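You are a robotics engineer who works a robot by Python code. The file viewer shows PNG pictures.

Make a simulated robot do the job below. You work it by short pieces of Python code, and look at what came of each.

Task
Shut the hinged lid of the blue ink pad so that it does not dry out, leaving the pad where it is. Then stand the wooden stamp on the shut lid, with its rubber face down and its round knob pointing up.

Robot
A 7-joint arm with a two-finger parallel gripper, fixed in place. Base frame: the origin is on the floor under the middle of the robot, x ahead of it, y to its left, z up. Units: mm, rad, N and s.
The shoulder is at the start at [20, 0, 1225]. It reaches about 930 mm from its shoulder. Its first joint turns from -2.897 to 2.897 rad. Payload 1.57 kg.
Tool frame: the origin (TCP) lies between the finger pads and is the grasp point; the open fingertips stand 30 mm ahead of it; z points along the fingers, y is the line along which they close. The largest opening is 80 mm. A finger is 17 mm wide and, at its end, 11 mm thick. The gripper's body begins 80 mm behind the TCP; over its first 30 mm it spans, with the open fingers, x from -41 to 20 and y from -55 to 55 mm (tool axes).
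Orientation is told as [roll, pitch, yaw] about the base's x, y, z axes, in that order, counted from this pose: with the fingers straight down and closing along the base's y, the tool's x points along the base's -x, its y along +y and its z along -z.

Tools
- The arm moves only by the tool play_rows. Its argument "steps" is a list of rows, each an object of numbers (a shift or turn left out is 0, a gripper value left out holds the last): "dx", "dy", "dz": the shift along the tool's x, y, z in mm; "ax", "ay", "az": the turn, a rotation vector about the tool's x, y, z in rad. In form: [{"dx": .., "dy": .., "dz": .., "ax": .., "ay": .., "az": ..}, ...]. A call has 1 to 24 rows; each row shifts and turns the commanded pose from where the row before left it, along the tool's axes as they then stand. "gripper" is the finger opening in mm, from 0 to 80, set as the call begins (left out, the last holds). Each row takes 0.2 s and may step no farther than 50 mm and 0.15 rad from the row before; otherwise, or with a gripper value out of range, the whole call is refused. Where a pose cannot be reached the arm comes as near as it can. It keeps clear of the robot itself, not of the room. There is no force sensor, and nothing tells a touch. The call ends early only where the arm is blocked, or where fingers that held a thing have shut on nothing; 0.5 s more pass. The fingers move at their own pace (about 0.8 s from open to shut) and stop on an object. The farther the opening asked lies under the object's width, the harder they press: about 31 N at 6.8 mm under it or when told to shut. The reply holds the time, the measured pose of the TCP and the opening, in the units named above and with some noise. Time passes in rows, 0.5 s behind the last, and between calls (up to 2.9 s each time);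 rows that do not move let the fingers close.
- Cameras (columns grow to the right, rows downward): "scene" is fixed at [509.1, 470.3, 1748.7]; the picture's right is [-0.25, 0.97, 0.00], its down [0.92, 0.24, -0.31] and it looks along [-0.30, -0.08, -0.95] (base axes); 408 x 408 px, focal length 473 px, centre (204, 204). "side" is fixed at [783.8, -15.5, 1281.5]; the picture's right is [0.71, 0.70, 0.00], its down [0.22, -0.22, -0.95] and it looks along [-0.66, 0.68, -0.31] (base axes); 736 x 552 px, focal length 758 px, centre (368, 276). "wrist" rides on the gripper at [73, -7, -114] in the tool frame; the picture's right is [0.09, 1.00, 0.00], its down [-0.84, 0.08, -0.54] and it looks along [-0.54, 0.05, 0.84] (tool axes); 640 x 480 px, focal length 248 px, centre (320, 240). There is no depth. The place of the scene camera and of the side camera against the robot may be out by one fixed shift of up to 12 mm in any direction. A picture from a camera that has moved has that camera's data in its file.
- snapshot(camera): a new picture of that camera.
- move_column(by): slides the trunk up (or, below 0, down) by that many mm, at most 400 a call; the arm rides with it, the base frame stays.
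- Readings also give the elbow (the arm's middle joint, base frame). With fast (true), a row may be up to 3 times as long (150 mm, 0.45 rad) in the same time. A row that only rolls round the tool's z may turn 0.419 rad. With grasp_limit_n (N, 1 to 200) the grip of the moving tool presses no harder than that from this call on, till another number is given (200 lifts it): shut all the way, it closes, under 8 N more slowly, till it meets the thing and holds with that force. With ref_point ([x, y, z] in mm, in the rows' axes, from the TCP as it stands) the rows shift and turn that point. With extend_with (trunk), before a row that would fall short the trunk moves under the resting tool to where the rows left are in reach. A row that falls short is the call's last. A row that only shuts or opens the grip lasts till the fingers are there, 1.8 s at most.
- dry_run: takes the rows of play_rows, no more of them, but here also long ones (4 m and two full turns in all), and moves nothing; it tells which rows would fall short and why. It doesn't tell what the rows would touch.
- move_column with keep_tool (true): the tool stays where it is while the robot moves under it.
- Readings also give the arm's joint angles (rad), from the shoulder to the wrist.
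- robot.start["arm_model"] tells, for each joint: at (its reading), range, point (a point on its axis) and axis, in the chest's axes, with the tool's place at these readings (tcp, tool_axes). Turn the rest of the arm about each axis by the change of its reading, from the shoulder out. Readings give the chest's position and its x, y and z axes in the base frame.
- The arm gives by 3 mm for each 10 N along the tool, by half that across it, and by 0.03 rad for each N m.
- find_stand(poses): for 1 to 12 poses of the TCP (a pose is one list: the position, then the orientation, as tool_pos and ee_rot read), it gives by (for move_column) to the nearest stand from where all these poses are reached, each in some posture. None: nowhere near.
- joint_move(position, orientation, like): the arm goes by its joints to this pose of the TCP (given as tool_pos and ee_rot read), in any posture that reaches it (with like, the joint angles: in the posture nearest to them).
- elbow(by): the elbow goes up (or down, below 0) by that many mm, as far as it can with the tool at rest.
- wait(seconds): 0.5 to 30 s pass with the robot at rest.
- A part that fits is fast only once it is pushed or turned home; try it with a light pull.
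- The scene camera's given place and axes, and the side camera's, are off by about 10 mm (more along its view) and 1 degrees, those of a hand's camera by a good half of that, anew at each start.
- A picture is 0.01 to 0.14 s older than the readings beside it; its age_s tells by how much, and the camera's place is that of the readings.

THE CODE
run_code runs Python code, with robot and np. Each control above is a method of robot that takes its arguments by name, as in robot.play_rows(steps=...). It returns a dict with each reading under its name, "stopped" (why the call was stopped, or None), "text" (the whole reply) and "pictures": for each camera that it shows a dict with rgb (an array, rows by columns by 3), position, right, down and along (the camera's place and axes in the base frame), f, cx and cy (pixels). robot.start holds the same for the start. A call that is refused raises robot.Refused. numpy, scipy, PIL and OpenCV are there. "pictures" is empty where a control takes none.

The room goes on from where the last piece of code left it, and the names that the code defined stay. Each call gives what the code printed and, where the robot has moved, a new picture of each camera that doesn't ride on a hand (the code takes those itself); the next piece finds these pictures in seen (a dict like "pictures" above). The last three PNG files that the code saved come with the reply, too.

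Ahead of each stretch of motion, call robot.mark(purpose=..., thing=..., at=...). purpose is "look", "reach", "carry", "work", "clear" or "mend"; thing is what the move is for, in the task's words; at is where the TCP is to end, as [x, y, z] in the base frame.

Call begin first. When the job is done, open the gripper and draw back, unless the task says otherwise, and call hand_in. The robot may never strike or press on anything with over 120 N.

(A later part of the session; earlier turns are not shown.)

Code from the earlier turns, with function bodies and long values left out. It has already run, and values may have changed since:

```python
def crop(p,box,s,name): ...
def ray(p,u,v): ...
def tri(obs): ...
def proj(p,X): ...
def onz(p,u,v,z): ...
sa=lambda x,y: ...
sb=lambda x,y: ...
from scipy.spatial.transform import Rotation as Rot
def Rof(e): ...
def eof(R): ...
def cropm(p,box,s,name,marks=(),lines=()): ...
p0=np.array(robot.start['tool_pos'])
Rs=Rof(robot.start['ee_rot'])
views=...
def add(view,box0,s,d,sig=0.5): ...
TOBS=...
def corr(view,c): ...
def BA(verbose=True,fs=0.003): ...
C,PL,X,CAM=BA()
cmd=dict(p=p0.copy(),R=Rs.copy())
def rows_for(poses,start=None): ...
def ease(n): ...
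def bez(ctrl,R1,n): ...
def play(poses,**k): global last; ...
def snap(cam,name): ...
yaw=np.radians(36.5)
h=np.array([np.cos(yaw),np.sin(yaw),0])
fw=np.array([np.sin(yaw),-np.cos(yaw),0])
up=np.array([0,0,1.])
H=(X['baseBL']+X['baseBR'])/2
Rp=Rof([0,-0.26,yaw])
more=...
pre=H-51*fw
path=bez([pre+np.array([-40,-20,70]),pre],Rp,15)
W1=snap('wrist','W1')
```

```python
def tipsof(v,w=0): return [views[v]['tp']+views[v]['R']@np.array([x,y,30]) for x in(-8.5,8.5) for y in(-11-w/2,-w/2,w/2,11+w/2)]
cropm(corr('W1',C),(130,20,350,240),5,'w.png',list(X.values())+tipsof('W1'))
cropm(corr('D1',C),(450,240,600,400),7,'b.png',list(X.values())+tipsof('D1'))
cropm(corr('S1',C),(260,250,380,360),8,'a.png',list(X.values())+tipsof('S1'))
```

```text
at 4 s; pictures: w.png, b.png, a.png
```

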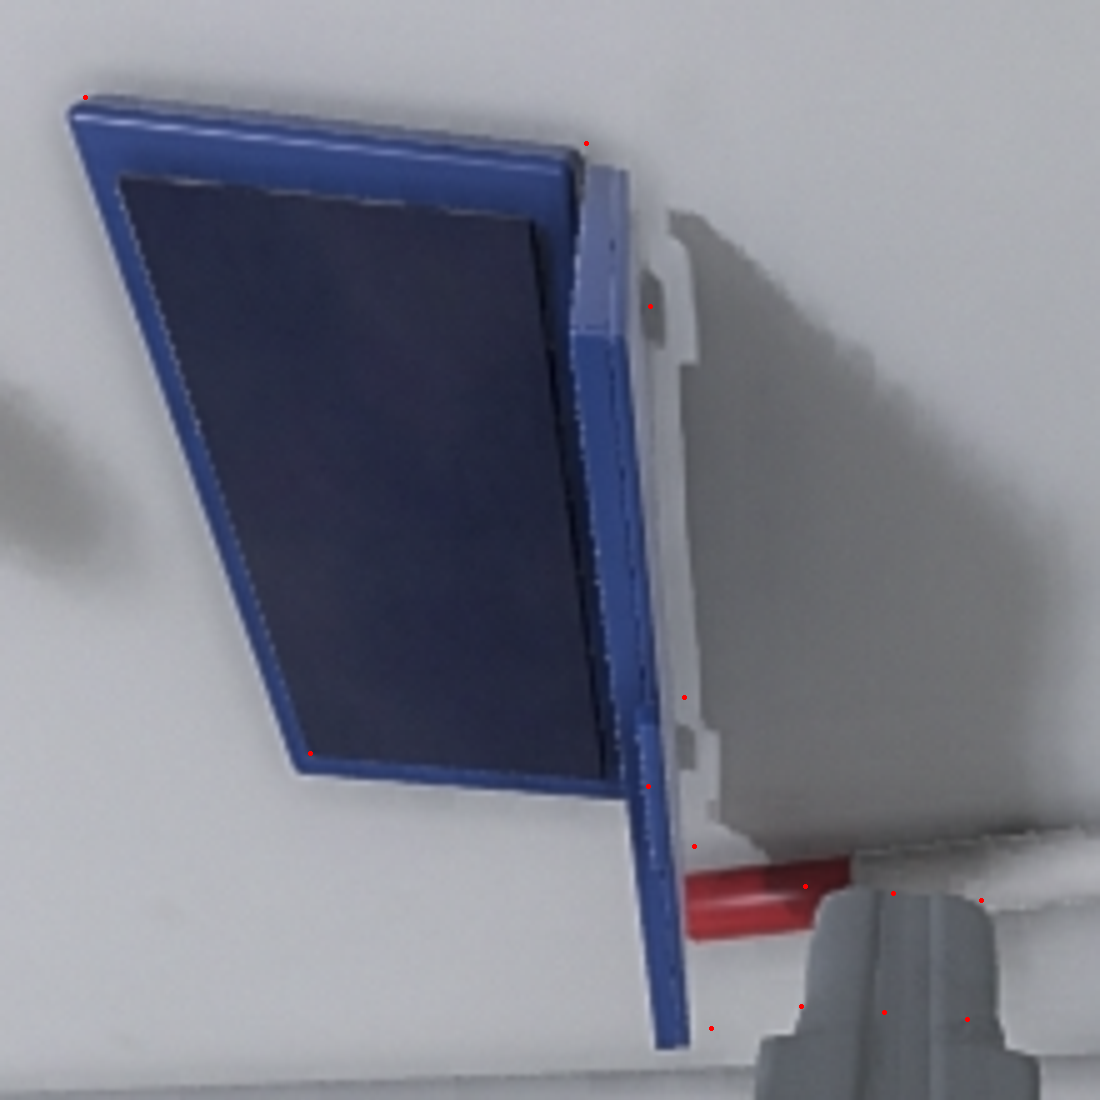

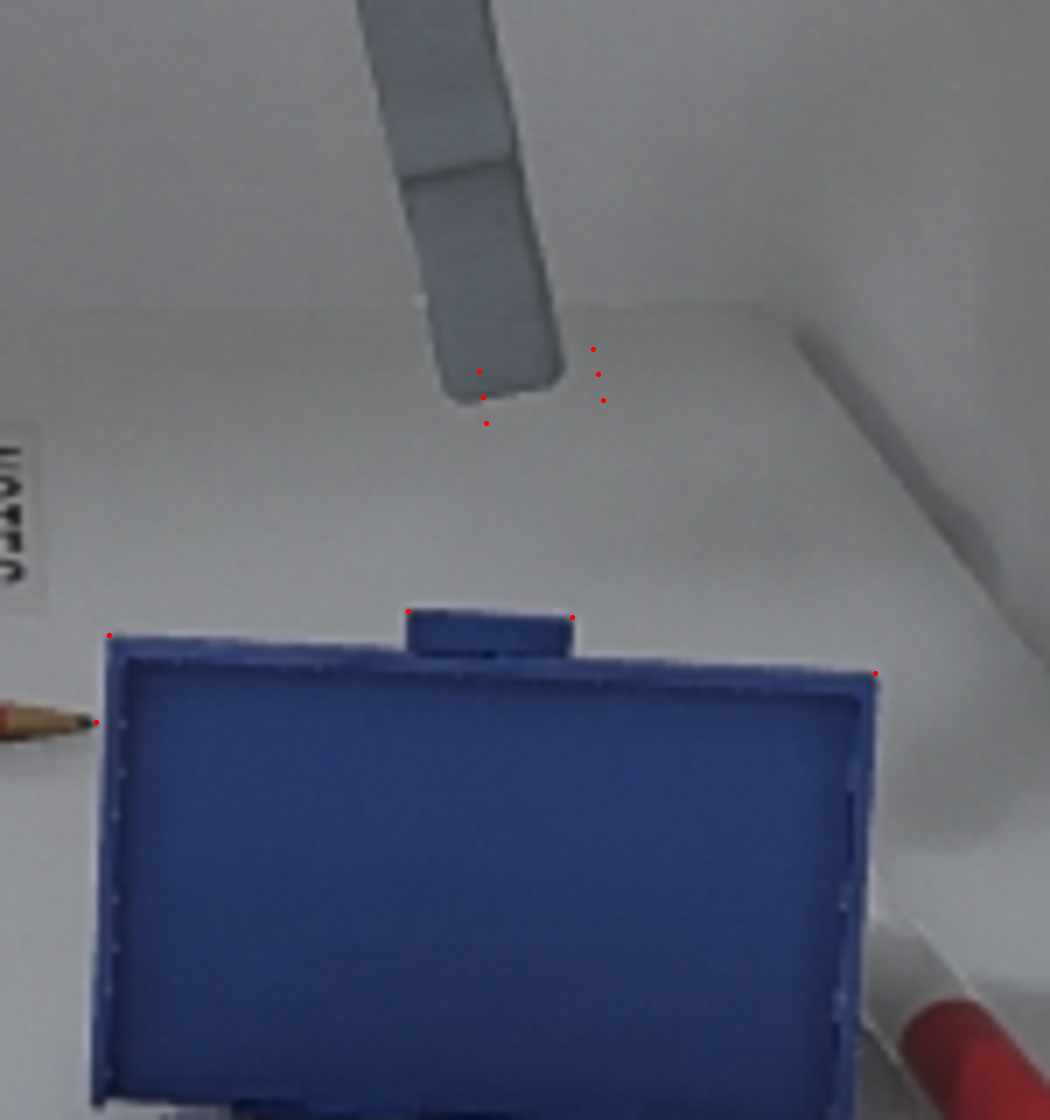

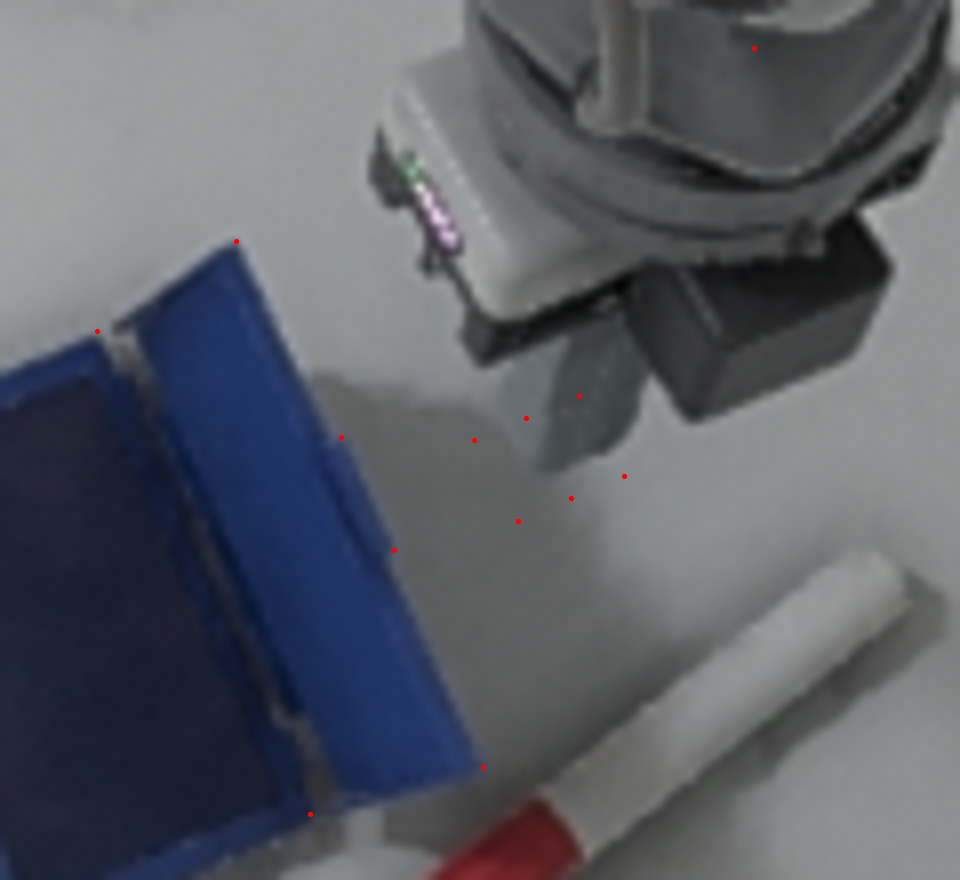

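```python
add('W1',(130,20),5,dict(baseFL=(66,112),baseBL=(578,162),baseFR=(298,774),lidTL=(626,334),lidTR=(690,1047),tabL=(657,724),tabR=(667,868)),1.0)
add('W1',(0,0),2,dict(ptip=(920,142),n4=(1206,8)),0.8)
TOBS+=[('D1',(0,-7,30),450+510/7,240+397/7,0.8),('S1',(-8.5,0,29),260+583/8,250+461/8,1.2),('W1',(8.5,0,30),130+908/5,20+891/5,1.5)]
C,PL,X,CAM=BA()
H=(X['baseBL']+X['baseBR'])/2
d=X['baseBR']-X['baseBL']+X['baseFR']-X['baseFL']+X['lidTR']-X['lidTL'];print(np.degrees(np.arctan2(d[1],d[0])))
B=np.array([h,fw,up])
for k in X:
    if k[:3] in('bas','lid','tab','kno'):print(k,B@(X[k]-H))
print('tcp',B@(views['W1']['tp']-H))
def onplane(p,u,v,x0,n):
    o,d=ray(p,u,v);return o+d*((x0-o)@n)/(d@n)
for q in [(588,166),(628,172),(571,333),(626,334)]:
    print(q,B@(onplane(CAM['W1'],130+q[0]/5,20+q[1]/5,X['lidTL'],h)-H))
```

```text
cost 11.05159209659006 196 {'t': np.float64(900.8245348295032), 's': np.float64(903.5914702948904)} 1.2758511256883256
scene [ 5.64 -8.52 -7.2 ] [-0.53  0.38 -0.1 ] 0.0007749128355168001
side [  9.84 -11.32  -1.33] [-0.3   0.15 -0.05] -0.00041414799498871763
wrist [-3.35  5.23  2.2 ] [-0.65 -0.52  0.12] -0.0010559830468091598
baseBL [371.73 542.93 909.08] [0.9  1.01 1.2 ] [('S0', [0.4, -0.8]), ('D0', [0.1, 0.2]), ('W1', [-0.3, 0.2])]
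baseBR [460.22 605.48 910.53] [1.25 1.68 1.56] [('S0', [0.1, 0.4]), ('D0', [-0.2, -0.0])]
baseFL [414.67 485.88 909.36] [1.25 1.2  2.11] [('S0', [-0.1, -0.3]), ('W0', [-0.2, -0.3]), ('W1', [-0.1, 0.2])]
baseFR [501.28 550.11 909.19] [1.11 1.25 1.26] [('S0', [0.1, -0.1]), ('D0', [0.5, -0.2]), ('W1', [-0.1, -0.9])]
corner [-81.22 646.02 900.76] [1.95 1.59 1.33] [('S0', [-0.1, 0.0]), ('D0', [0.0, -0.2])]
eraser [145.93 552.4  904.43] [1.25 1.16 1.23] [('S0', [-0.1, -0.2]), ('D0', [0.2, 0.0])]
knob [474.2  428.65 963.74] [1.29 1.52 1.58] [('S0', [0.1, 0.2]), ('D0', [-0.1, -0.0])]
lidTL [359.59 558.72 979.34] [0.78 0.83 1.08] [('S0', [0.0, -0.2]), ('D0', [-0.2, 0.1]), ('W1', [-0.0, 0.2])]
lidTR [448.11 623.75 979.48] [0.96 1.07 1.09] [('S0', [-0.2, 0.4]), ('D0', [-0.2, -0.1]), ('W1', [0.2, -0.1])]
n0 [142.13 666.5  900.82] [1.02 1.03 1.28] [('S0', [0.0, 0.1]), ('D0', [-0.1, -0.0]), ('W0', [0.0, 0.0])]
n1 [154.82 676.72 900.84] [1.02 1.03 1.28] [('S0', [-0.0, 0.0]), ('D0', [-0.1, 0.1]), ('W0', [0.1, 0.1])]
n2 [167.44 686.95 900.84] [1.03 1.04 1.29] [('S0', [-0.0, -0.1]), ('D0', [0.0, 0.1]), ('W0', [0.0, 0.0])]
n3 [180.1  697.31 900.83] [1.03 1.05 1.29] [('S0', [0.1, 0.0]), ('D0', [-0.0, 0.0]), ('W0', [-0.0, 0.0])]
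n4 [192.49 707.58 900.86] [1.01 1.01 1.29] [('S0', [0.0, -0.0]), ('D0', [-0.0, 0.1]), ('W0', [0.0, -0.1]), ('W1', [-0.1, 0.0])]
ptip [273.53 672.34 903.95] [0.87 1.   1.22] [('S0', [-0.0, 0.1]), ('D0', [-0.0, -0.0]), ('W1', [0.1, -0.0])]
s0 [371.22 278.99 903.63] [1.33 1.23 1.46] [('S0', [0.1, -0.0]), ('D0', [-0.0, 0.1]), ('W0', [0.0, 0.0])]
s1 [354.31 294.21 903.64] [1.29 1.2  1.43] [('S0', [0.1, 0.1]), ('D0', [-0.1, 0.1]), ('W0', [0.1, -0.0])]
s2 [337.39 309.47 903.57] [1.26 1.17 1.41] [('S0', [0.1, 0.0]), ('D0', [0.0, -0.0]), ('W0', [-0.1, -0.0])]
s3 [320.34 324.86 903.56] [1.23 1.15 1.39] [('S0', [0.0, -0.0]), ('D0', [0.0, -0.0]), ('W0', [-0.0, 0.0])]
s4 [303.25 340.09 903.55] [1.21 1.12 1.37] [('S0', [0.0, -0.0]), ('D0', [-0.0, -0.0]), ('W0', [-0.0, 0.1])]
tabL [394.04 584.98 985.3 ] [0.85 0.91 1.05] [('S0', [-0.3, -0.0]), ('D0', [0.2, -0.1]), ('W1', [0.1, -0.1])]
tabR [413.   598.48 985.72] [0.9  0.96 1.06] [('S0', [-0.3, 0.5]), ('D0', [-0.3, -0.1]), ('W1', [0.3, 0.1])]
wheel [240.97 494.59 902.33] [1.1  1.08 1.12] [('S0', [-0.1, -0.1]), ('D0', [0.1, 0.0])]
S0 (0, -45, 30) [ 1.47 -0.54]
S0 (0, 45, 30) [-0.5  -0.79]
D0 (0, -45, 30) [0.53 0.04]
D0 (0, 45, 30) [-0.38 -0.21]
W0 (8.5, -40, 30) [ 2.42 -0.99]
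W0 (-8.5, -40, 30) [ 2.56 -0.29]
W0 (8.5, 40, 30) [-0.76 -1.43]
W0 (-8.5, 40, 30) [-0.77 -0.19]
D1 (0, -7, 30) [ 0.3  -0.16]
S1 (-8.5, 0, 29) [-0.42  0.73]
W1 (8.5, 0, 30) [-1.12 -0.03]
36.039468524017785
baseBL [-54.17  -1.18  -0.73]
baseBR [54.17  1.18  0.73]
baseFL [-53.59  70.22  -0.44]
baseFR [54.24 70.11 -0.62]
knob [-39.77 151.63  53.93]
lidTL [-54.53 -21.09  69.53]
lidTR [ 55.3  -20.72  69.67]
tabL [-11.22 -21.71  75.49]
tabR [ 12.04 -21.29  75.91]
tcp [ -4.02 -54.72 129.09]
(588, 166) [-54.53  -3.45   2.11]
(628, 172) [-54.53  -9.28   3.02]
(571, 333) [-54.53 -15.51  70.69]
(626, 334) [-54.53 -21.07  69.3 ]
at 4 s; pictures: none, as the robot has not moved
```

```python
def L(a,f,z): return H+a*h+f*fw+z*up
def arc(th,r=57):
    t=np.radians(th)
    return L(-3,-1.5+r*np.cos(t)-6*np.sin(t)-9.5,0.3+r*np.sin(t)+6*np.cos(t)+30)
way=[L(-3.8,-54,124),L(-3.5,-52,113),L(-3,-48,101),L(-3,-43,92),L(-3,-37,87),L(-3,-31.5,85.5)]+[arc(t) for t in(99,94,89,84,79,74,69,65,63)]
for q in way:print(B@(q-H))
robot.mark(purpose='work',thing='hinged lid of the blue ink pad',at=arc(0).tolist())
play([(q,Rp) for q in way])
W2=snap('wrist','W2');D2=snap('side','D2')
cropm(corr('W2',C),(60,20,400,300),3,'w.png',[X[k] for k in X if k[:4]=='base'])
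```

```text
[ -3.8 -54.  124. ]
[ -3.5 -52.  113. ]
[ -3. -48. 101.]
[ -3. -43.  92.]
[ -3. -37.  87.]
[ -3.  -31.5  85.5]
[ -3.   -25.84  85.66]
[ -3.   -20.96  86.74]
[ -3.  -16.   87.4]
[ -3.   -11.01  87.61]
[-3.   -6.01 87.4 ]
[-3.   -1.06 86.75]
[-3.    3.83 85.66]
[-3.    7.65 84.5 ]
[-3.    9.53 83.81]
stopped None pos [419.4, 564.6, 993.1] cmd [419.24 564.76 993.62] rot [0.001, -0.258, 0.634] w 0.3 q [-0.976, 1.075, 0.012, 1.072, -0.138, 0.756, 0.436] []
at 7 s; pictures: scene, side, w.png
```

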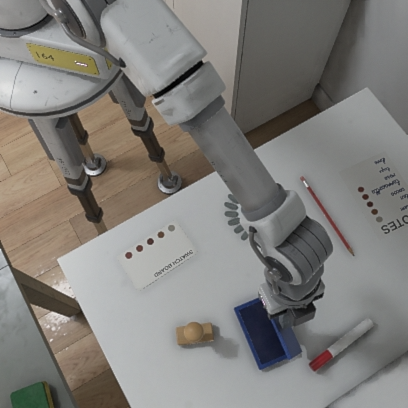

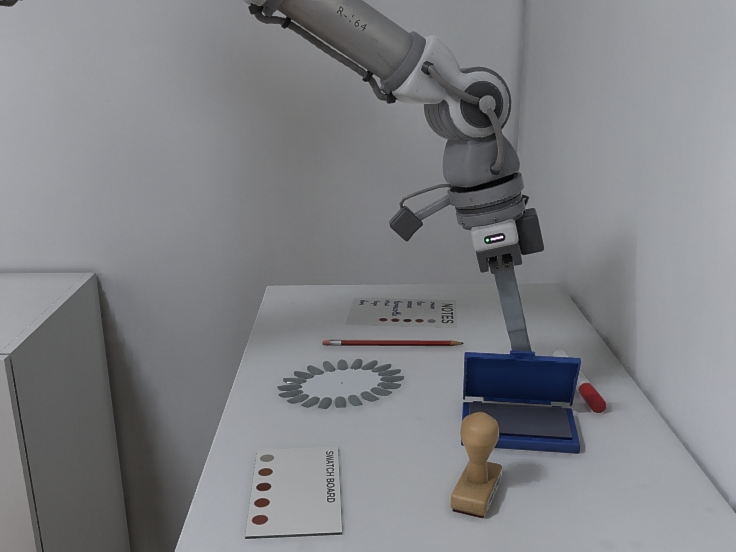

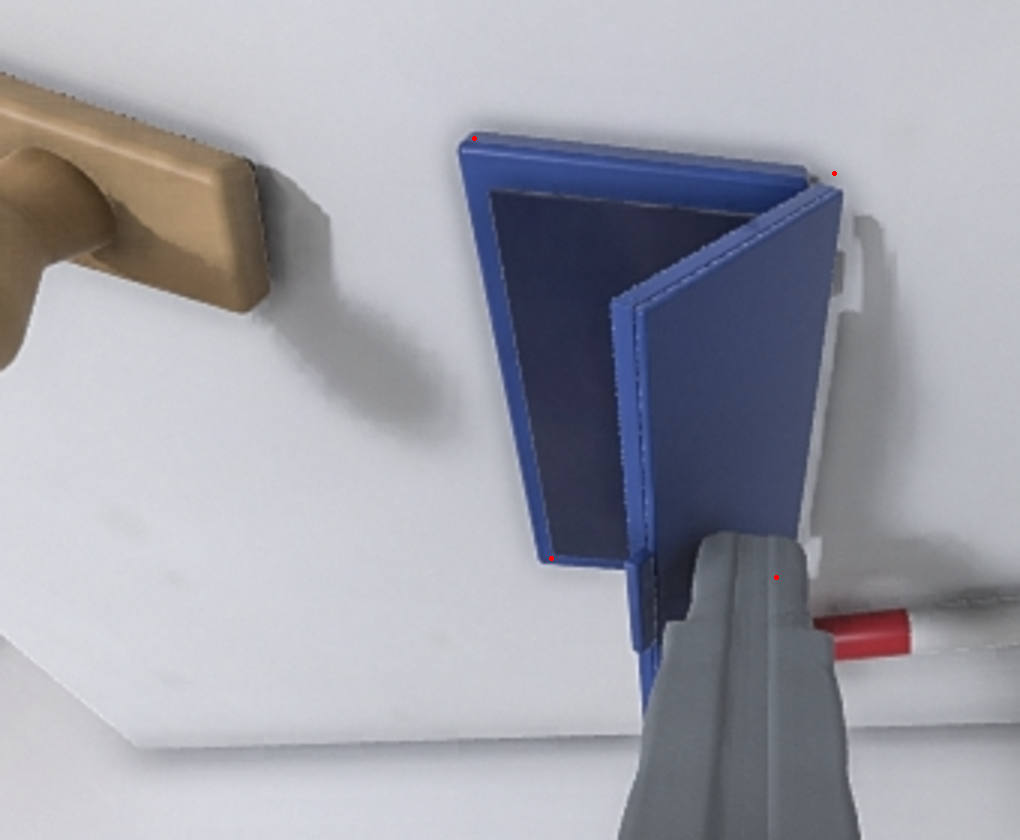

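```python
w2=corr('W2',C)
for q in [(458,147),(540,563),(808,177)]: print(B@(onz(w2,60+q[0]/3,20+q[1]/3,909.3)-H))
for q in [(610,299),(641,311),(843,191),(820,181)]: print(B@(onplane(w2,60+q[0]/3,20+q[1]/3,X['lidTL'],h)-H))
cropm(corr('D2',C),(440,320,620,470),6,'b.png',[X[k] for k in X if k[:4]=='base'])
```

```text
[-51.89  73.72  -0.51]
[56.28 73.7  -0.51]
[-53.1    4.13  -0.51]
[-54.53  32.69  68.31]
[-54.53  28.1   71.12]
[-54.53  -2.24  11.25]
[-54.53   2.06   6.61]
at 7 s; pictures: b.png
```

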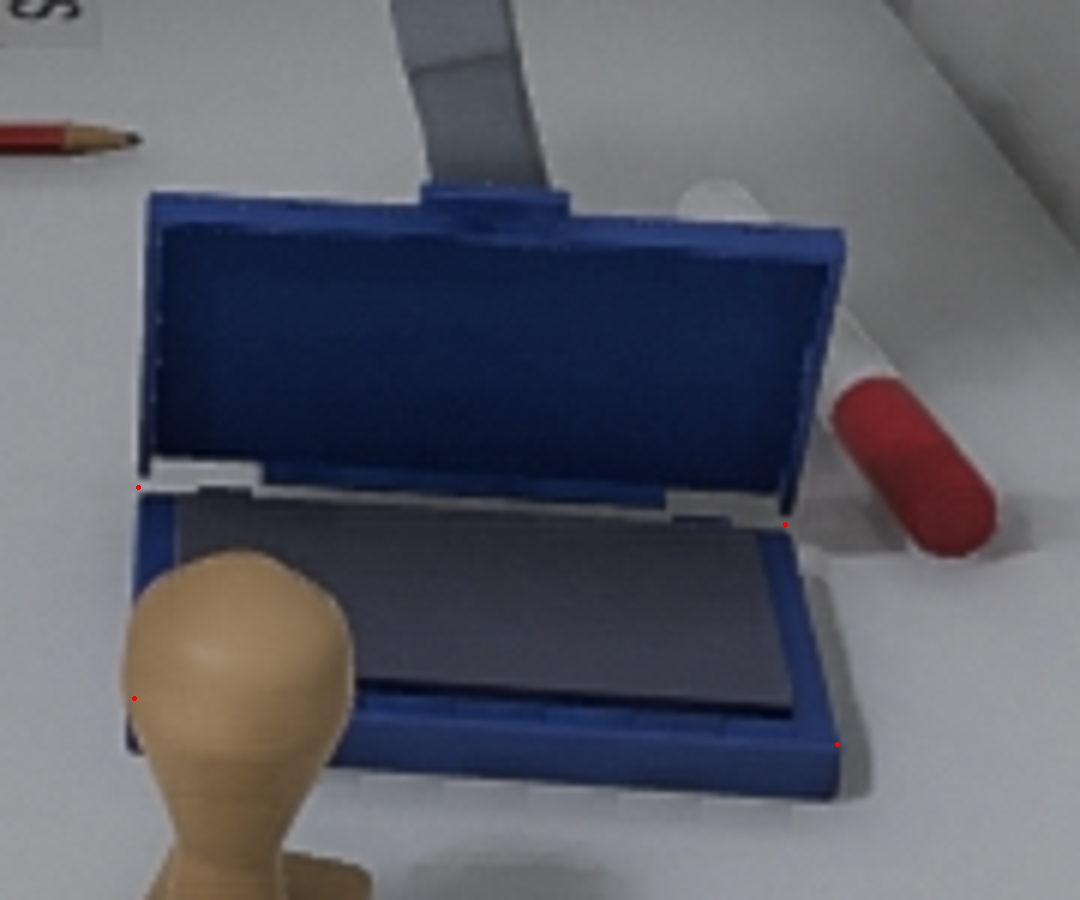

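```python
way=[arc(t)+fw*min(1,(63-t)/30) for t in(60,55,49,43,37,31,25,19,14,9,5,2,0)]
way+=[way[-1]-1.0*up]
robot.mark(purpose='work',thing='hinged lid of the blue ink pad',at=way[-1].tolist())
play([(q,Rp) for q in way])
W3=snap('wrist','W3');D3=snap('side','D3')
print(views['W3']['tp'])
cropm(corr('W3',C),(60,0,440,280),3,'w.png')
cropm(corr('D3',C),(440,340,620,470),7,'b.png')
```

```text
stopped None pos [440.8, 534.1, 948.0] cmd [441.52 534.64 945.11] rot [0.001, -0.26, 0.634] w 0.3 q [-0.918, 1.121, 0.017, 1.127, -0.141, 0.649, 0.391] []
[440.8 534.1 948. ]
at 10 s; pictures: scene, side, w.png, b.png
```

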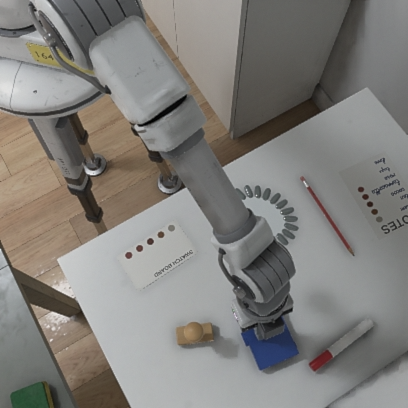

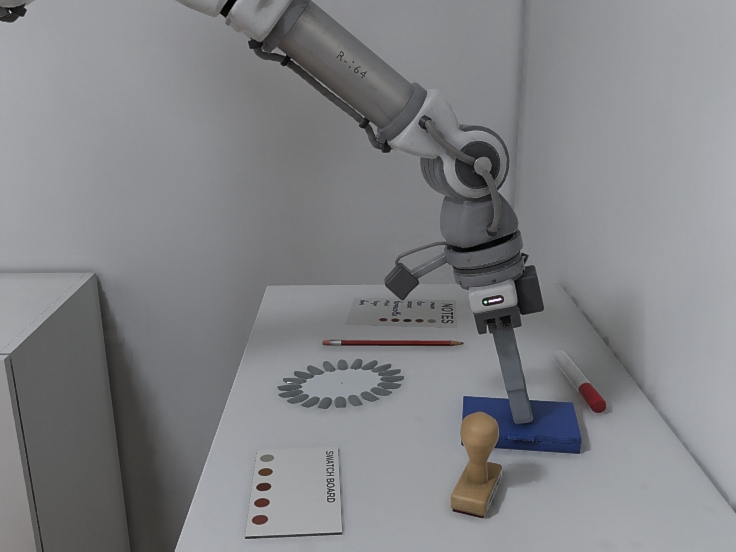

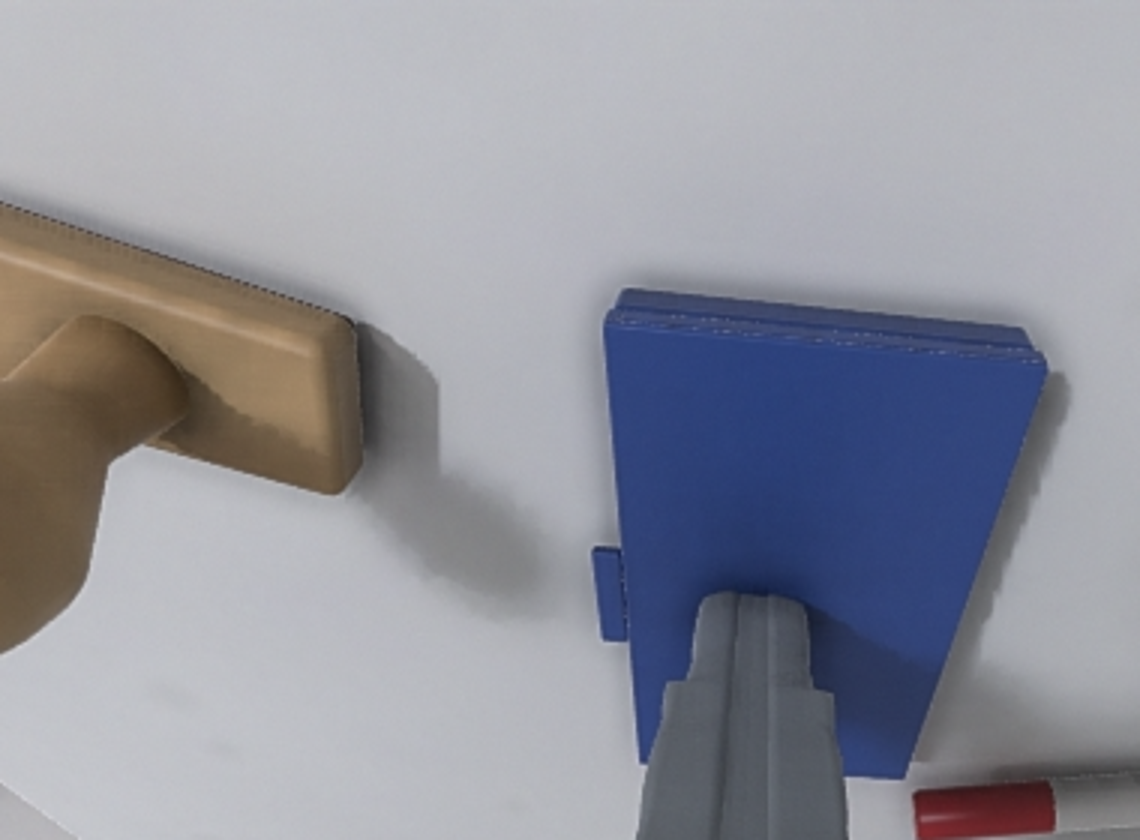

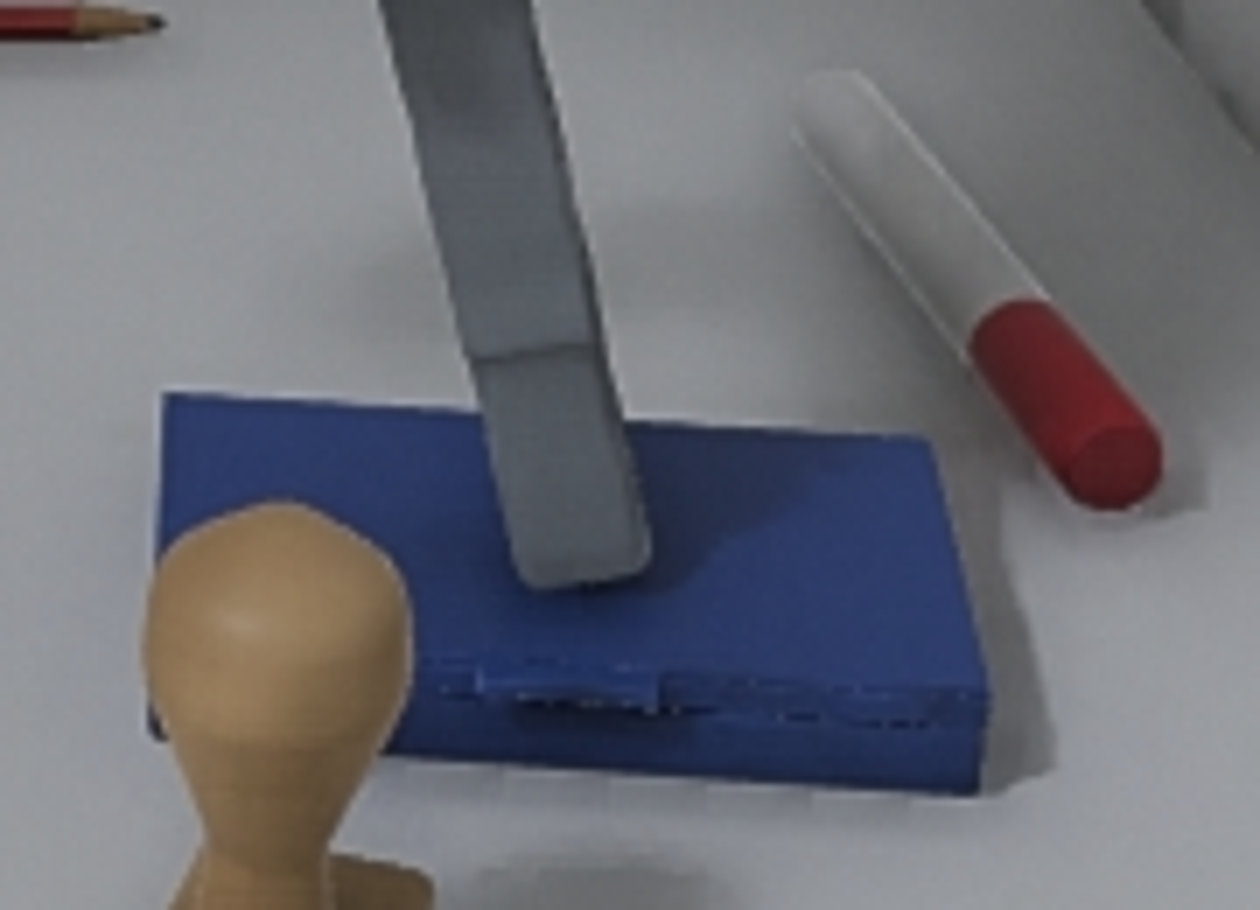

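```python
w3=corr('W3',C);d3=corr('D3',C)
fw3=lambda x,y:(w3,60+x/3,y/3); fd3=lambda x,y:(d3,440+x/7,340+y/7)
lc={}
for k,o in dict(BL=[fw3(1048,362),fd3(164,393)],BR=[fw3(906,779),fd3(930,439)],FR=[fw3(640,763),fd3(990,688)]).items():
    x,e=tri(o);lc[k]=x;print(k,x,B@(x-H),e)
print(B@(onz(*fw3(604,321),916.5)-H))
print('FR bottom',B@(onplane(*fd3(980,796),lc['FR'],fw)-H), 'seam',B@(onplane(*fd3(985,727),lc['FR'],fw)-H))
s0=CAM['S0'];d0=CAM['D0']
kn=X['knob']
print('knob dia',190/5*((kn-d0['position'])@d0['along'])/d0['f'], 96/5*((kn-s0['position'])@s0['along'])/s0['f'])
print('rubber',[onz(d0,*sb(*q),900.8) for q in[(113,1006),(269,1039)]])
print('rubber w',[onz(*fw3(*q),900.8) for q in[(0,202),(354,319)]])
def stampbox(c,ang,z0,l=60,w=28):
    a=np.array([np.cos(ang),np.sin(ang),0]);b=np.cross(up,a);ls=[]
    cs=[np.r_[c[:2],0]+a*l/2*i+b*w/2*j for i,j in[(1,1),(1,-1),(-1,-1),(-1,1)]]
    for i in range(4):
        for z in(3,19):ls.append((cs[i]+up*(z0+z),cs[i-1]+up*(z0+z)))
        ls.append((cs[i]+up*(z0+3),cs[i]+up*(z0+19)))
    ls.append((np.r_[c[:2],z0+19],np.r_[c[:2],z0+79]))
    return ls
ls=stampbox(kn,np.radians(112),900.8)
cropm(d0,(435,400,525,530),8,'b.png',[kn],ls)
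cropm(s0,(165,310,230,360),14,'a.png',[kn],ls)
cropm(w3,(0,30,220,250),4,'w.png',[kn],ls)
```

```text
BL [375.32 538.43 917.92] [-53.96   4.56   8.11] [0.0495773586167223, 0.049577358616660565]
BR [462.53 604.24 917.16] [55.28  3.54  7.35] [0.024784568053329667, 0.02478456805306806]
FR [504.01 547.42 917.65] [54.83 73.89  7.84] [0.019828533022556036, 0.019828533022447768]
[-53.17  73.82   6.69]
FR bottom [54.85 73.89 -8.38] seam [54.65 73.89  1.99]
knob dia 31.11947663810842 30.519210107104346
rubber [array([472.82, 397.84, 900.8 ]), array([496.41, 408.4 , 900.8 ])]
rubber w [array([471.89, 404.03, 900.8 ]), array([452.52, 451.65, 900.8 ])]
at 10 s; pictures: b.png, a.png, w.png
```

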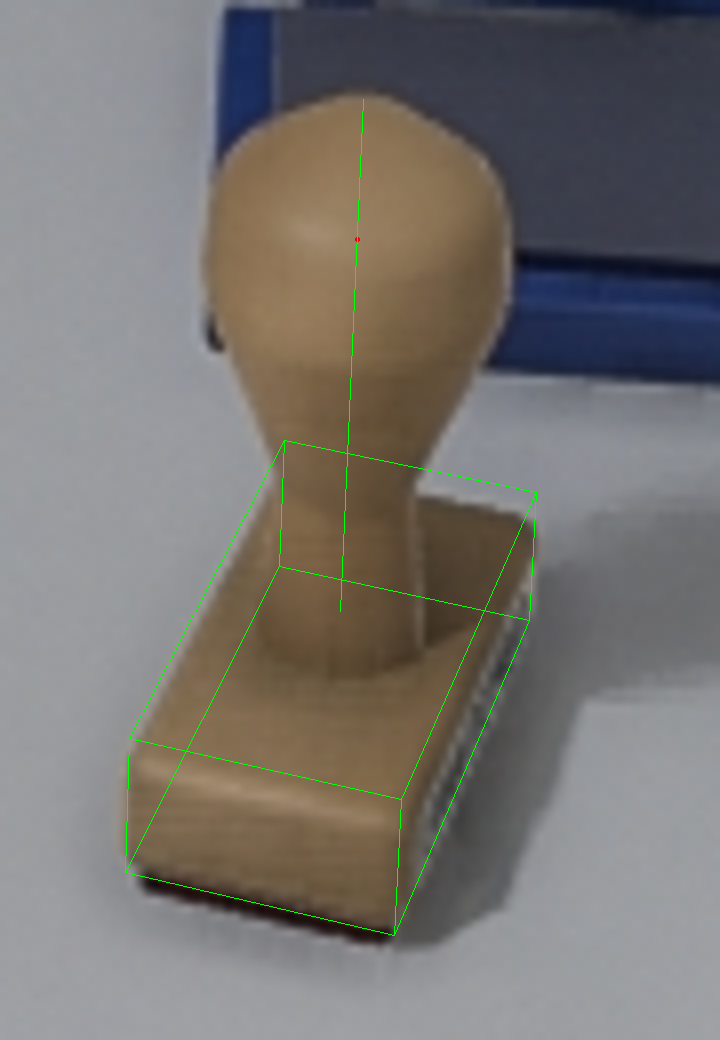

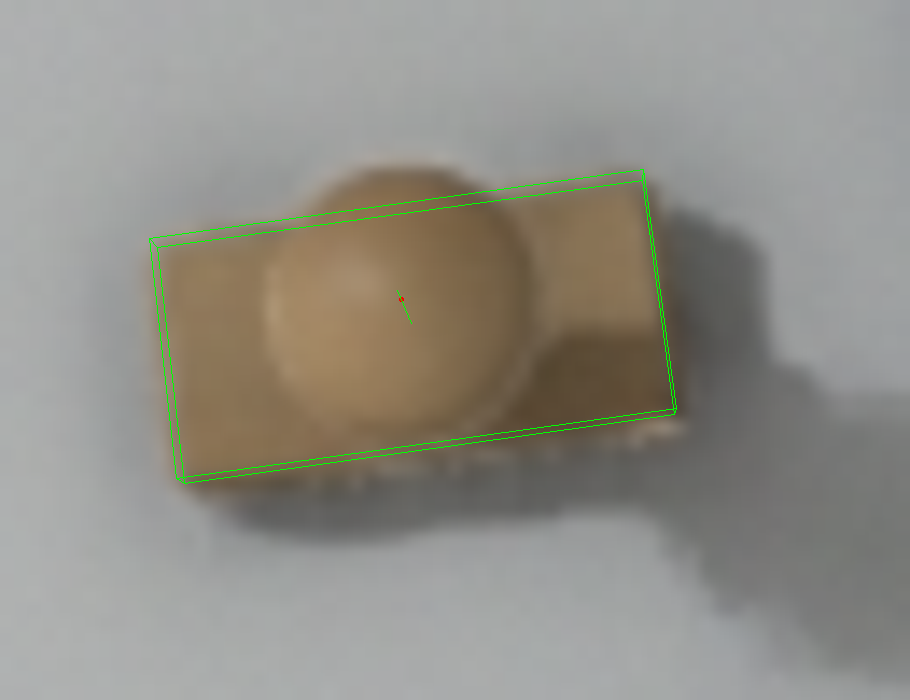

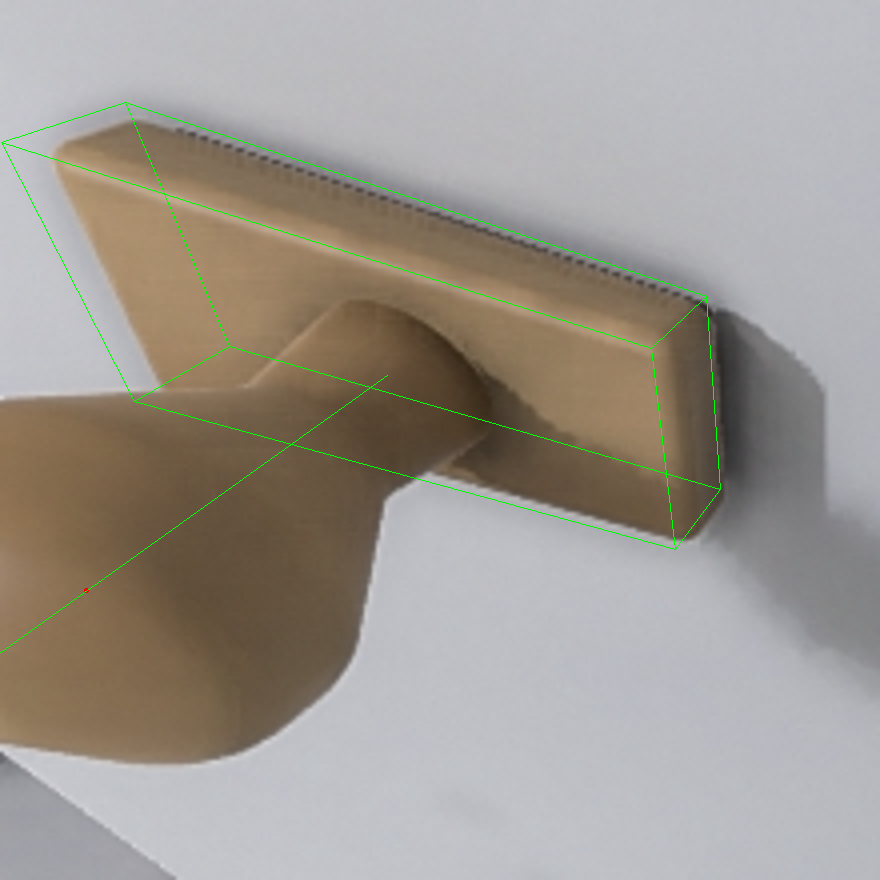

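```python
K=np.array([474.5,429.0,963.0]);G=K-Rp[:,2]*5
k=B@(G-H);print(k)
save=dict(cmd)
p1=bez([L(-3,47,60),L(-4,51,78)],Rp,4)
cmd['p']=p1[-1][0]
p2=bez([L(-8,62,130),L(k[0]+4,k[1]-8,160),L(k[0],k[1],135),L(k[0],k[1],100),G],Rp,12)
cmd.update(save)
# clearance of the fingertips from the knob
pp=np.array([p1[-1][0]]+[q for q,_ in p2]);m=1e9
for a,b in zip(pp[:-1],pp[1:]):
    for s in np.linspace(0,1,10):
        t=Rp.T@(K+2*up-(a+(b-a)*s))
        for lo,hi in((30,44),(-44,-30)):
            m=min(m,np.linalg.norm(t-np.clip(t,[-8.5,lo,-80],[8.5,hi,30]))-16.5)
print('clearance',m)
assert m>8
robot.mark(purpose='clear',thing='hinged lid of the blue ink pad',at=p1[-1][0].tolist())
play(p1)
robot.mark(purpose='reach',thing='wooden stamp',at=G.tolist())
play(p2,gripper=60)
W4=snap('wrist','W4');D4=snap('side','D4')
cropm(corr('W4',C),(160,60,640,380),3,'w.png',[K]+list(lc.values()))
cropm(corr('D4',C),(410,330,620,540),5,'b.png',[K]+list(lc.values()))
```

```text
[-40.61 151.53  58.02]
clearance 13.129644848176461
stopped None pos [442.4, 529.3, 986.3] cmd [443.1  530.83 987.81] rot [0.003, -0.257, 0.634] w 0.3 q [-0.908, 1.042, 0.023, 1.161, -0.138, 0.695, 0.379] []
stopped None pos [472.8, 427.3, 965.1] cmd [473.47 428.24 967.83] rot [0.003, -0.257, 0.634] w 60.0 q [-0.74, 0.939, 0.044, 1.459, -0.136, 0.492, 0.239] []
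at 14 s; pictures: scene, side, w.png, b.png
```

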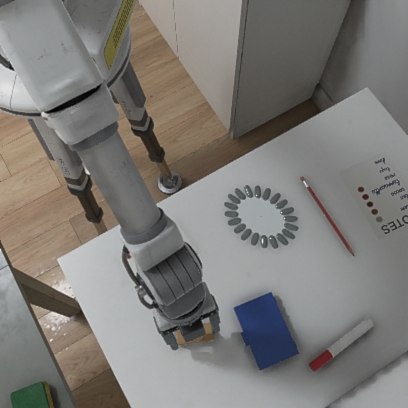

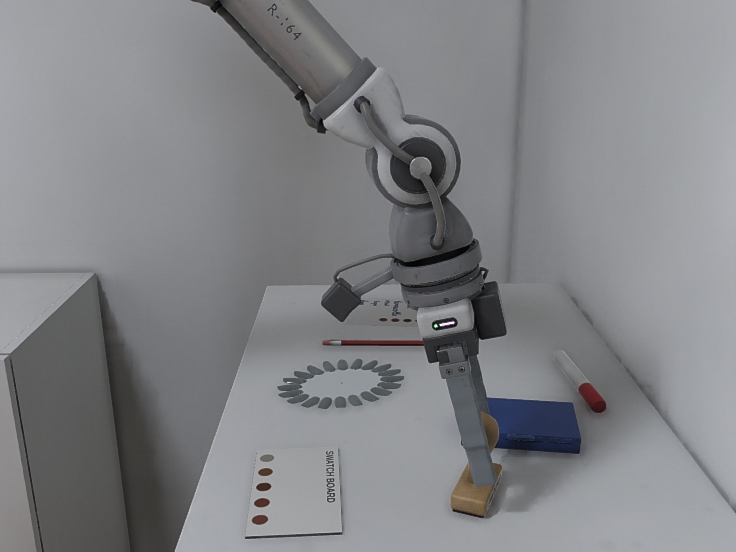

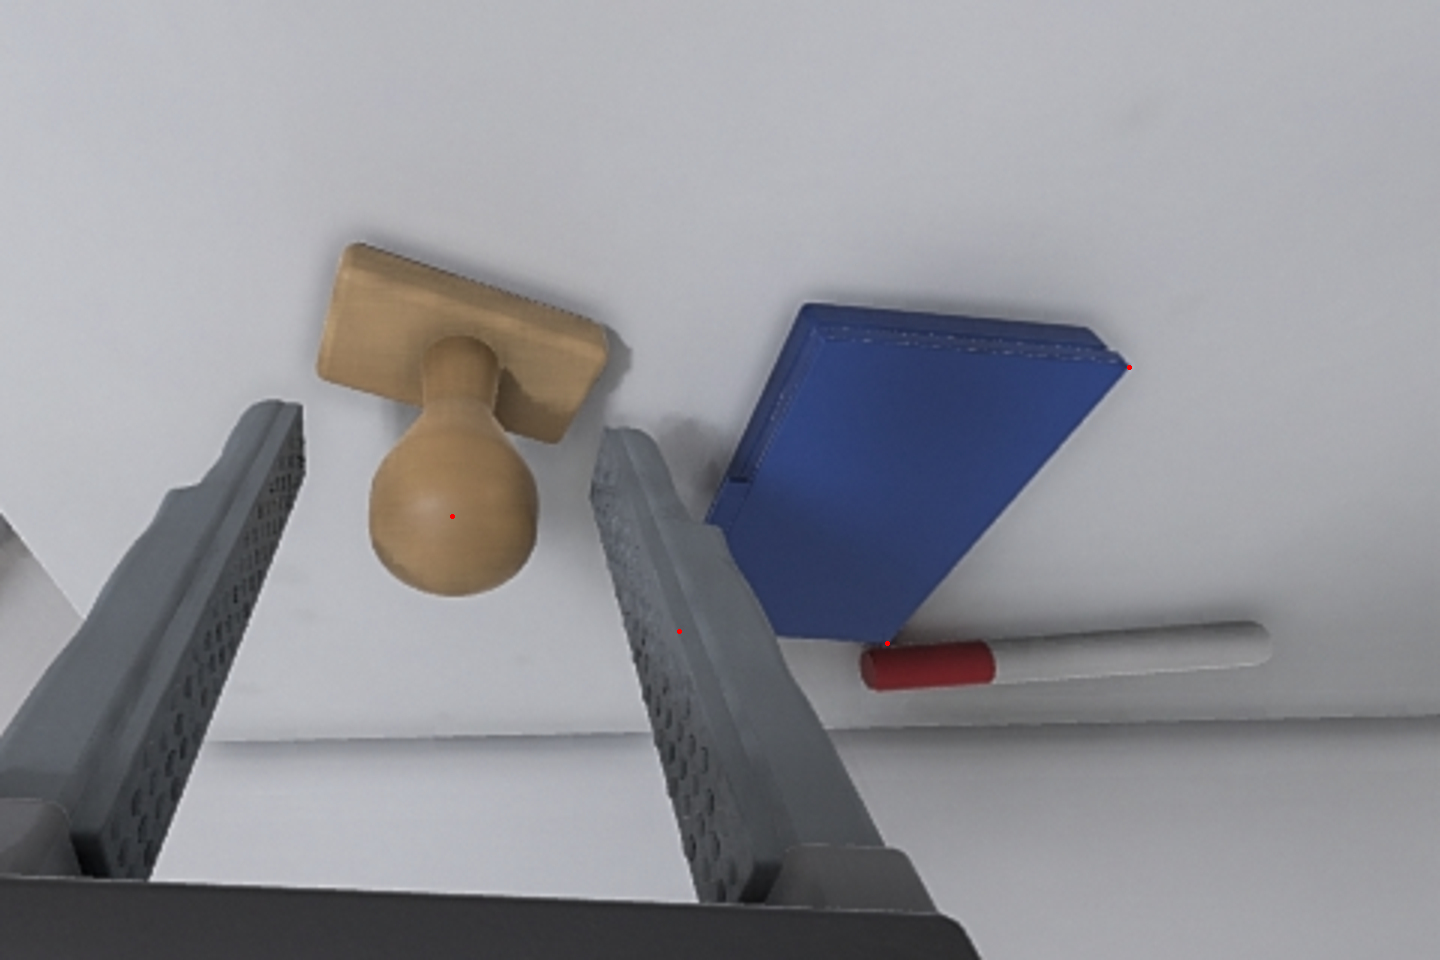

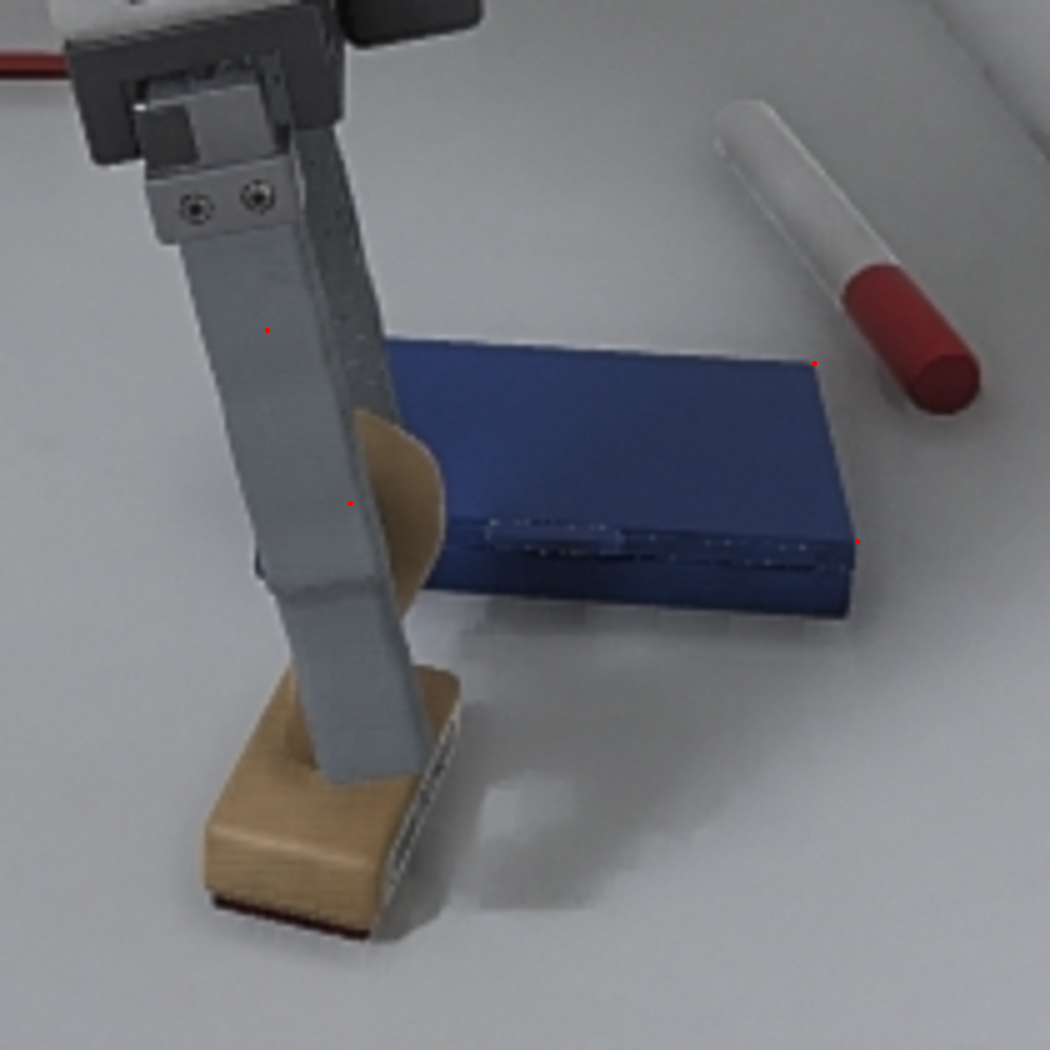

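```python
cmd['p']=views['W4']['tp'].copy()
r=play([(cmd['p']+1.0*h,Rp)]*6,gripper=0,grasp_limit_n=22)
assert 24<r['width']<35
Gp=np.array(r['tool_pos']);cmd['p']=Gp.copy()
W5=snap('wrist','W5');D5=snap('side','D5')
ctr=(lc['BL']+lc['FR'])/2
Rz=Rot.from_euler('z',np.radians(14.3)).as_matrix();Rq=Rz@Rp
goal=np.r_[ctr[:2],917.4]+Rz@(Gp-np.r_[K[:2],900.8])
print(ctr,goal)
robot.mark(purpose='carry',thing='wooden stamp',at=goal.tolist())
p3=bez([Gp+55*up,(Gp+goal)/2+60*up,goal+45*up,goal+8*up],Rq,12)
for q,_ in p3:print(B@(q-H),q[2]-Gp[2])
play(p3)
W6=snap('wrist','W6');D6=snap('side','D6')
cropm(corr('W5',C),(190,90,450,320),4,'a.png')
cropm(corr('W6',C),(190,90,450,320),4,'w.png',list(lc.values()))
cropm(corr('D6',C),(440,300,620,470),6,'b.png',[ctr]+list(lc.values()))
```

```text
stopped None pos [473.2, 427.5, 965.2] cmd [473.6  427.89 965.1 ] rot [0.003, -0.257, 0.634] w 30.2 q [-0.738, 0.941, 0.045, 1.456, -0.136, 0.494, 0.237] []
[439.66 542.93 917.78] [438.77 541.15 981.8 ]
[-41.24 151.89  58.66] 3.270358103671697
[-40.86 150.82  67.63] 12.235109546548301
[-39.32 146.53  80.46] 25.072367517450743
[-35.82 136.71  93.94] 38.55035486179429
[-30.37 121.44 104.51] 49.12171590243122
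[-23.77 102.97 110.62] 55.228739383937636
[-16.88  83.67 112.18] 56.785121439175555
[-10.43  65.61 109.3 ] 53.9123720328962
[ -5.24  51.07 102.08] 46.69055231732614
[-2.25 42.69 91.89] 36.49587222849141
[-1.4  40.29 83.26] 27.864979882895796
[-1.34 40.12 79.99] 24.600000000000023
stopped None pos [439.4, 542.2, 991.7] cmd [438.77 541.15 989.8 ] rot [0.004, -0.258, 0.882] w 30.1 q [-0.848, 1.052, 0.131, 1.133, -0.176, 0.709, 0.134] []
at 18 s; pictures: scene, side, a.png, w.png, b.png
```

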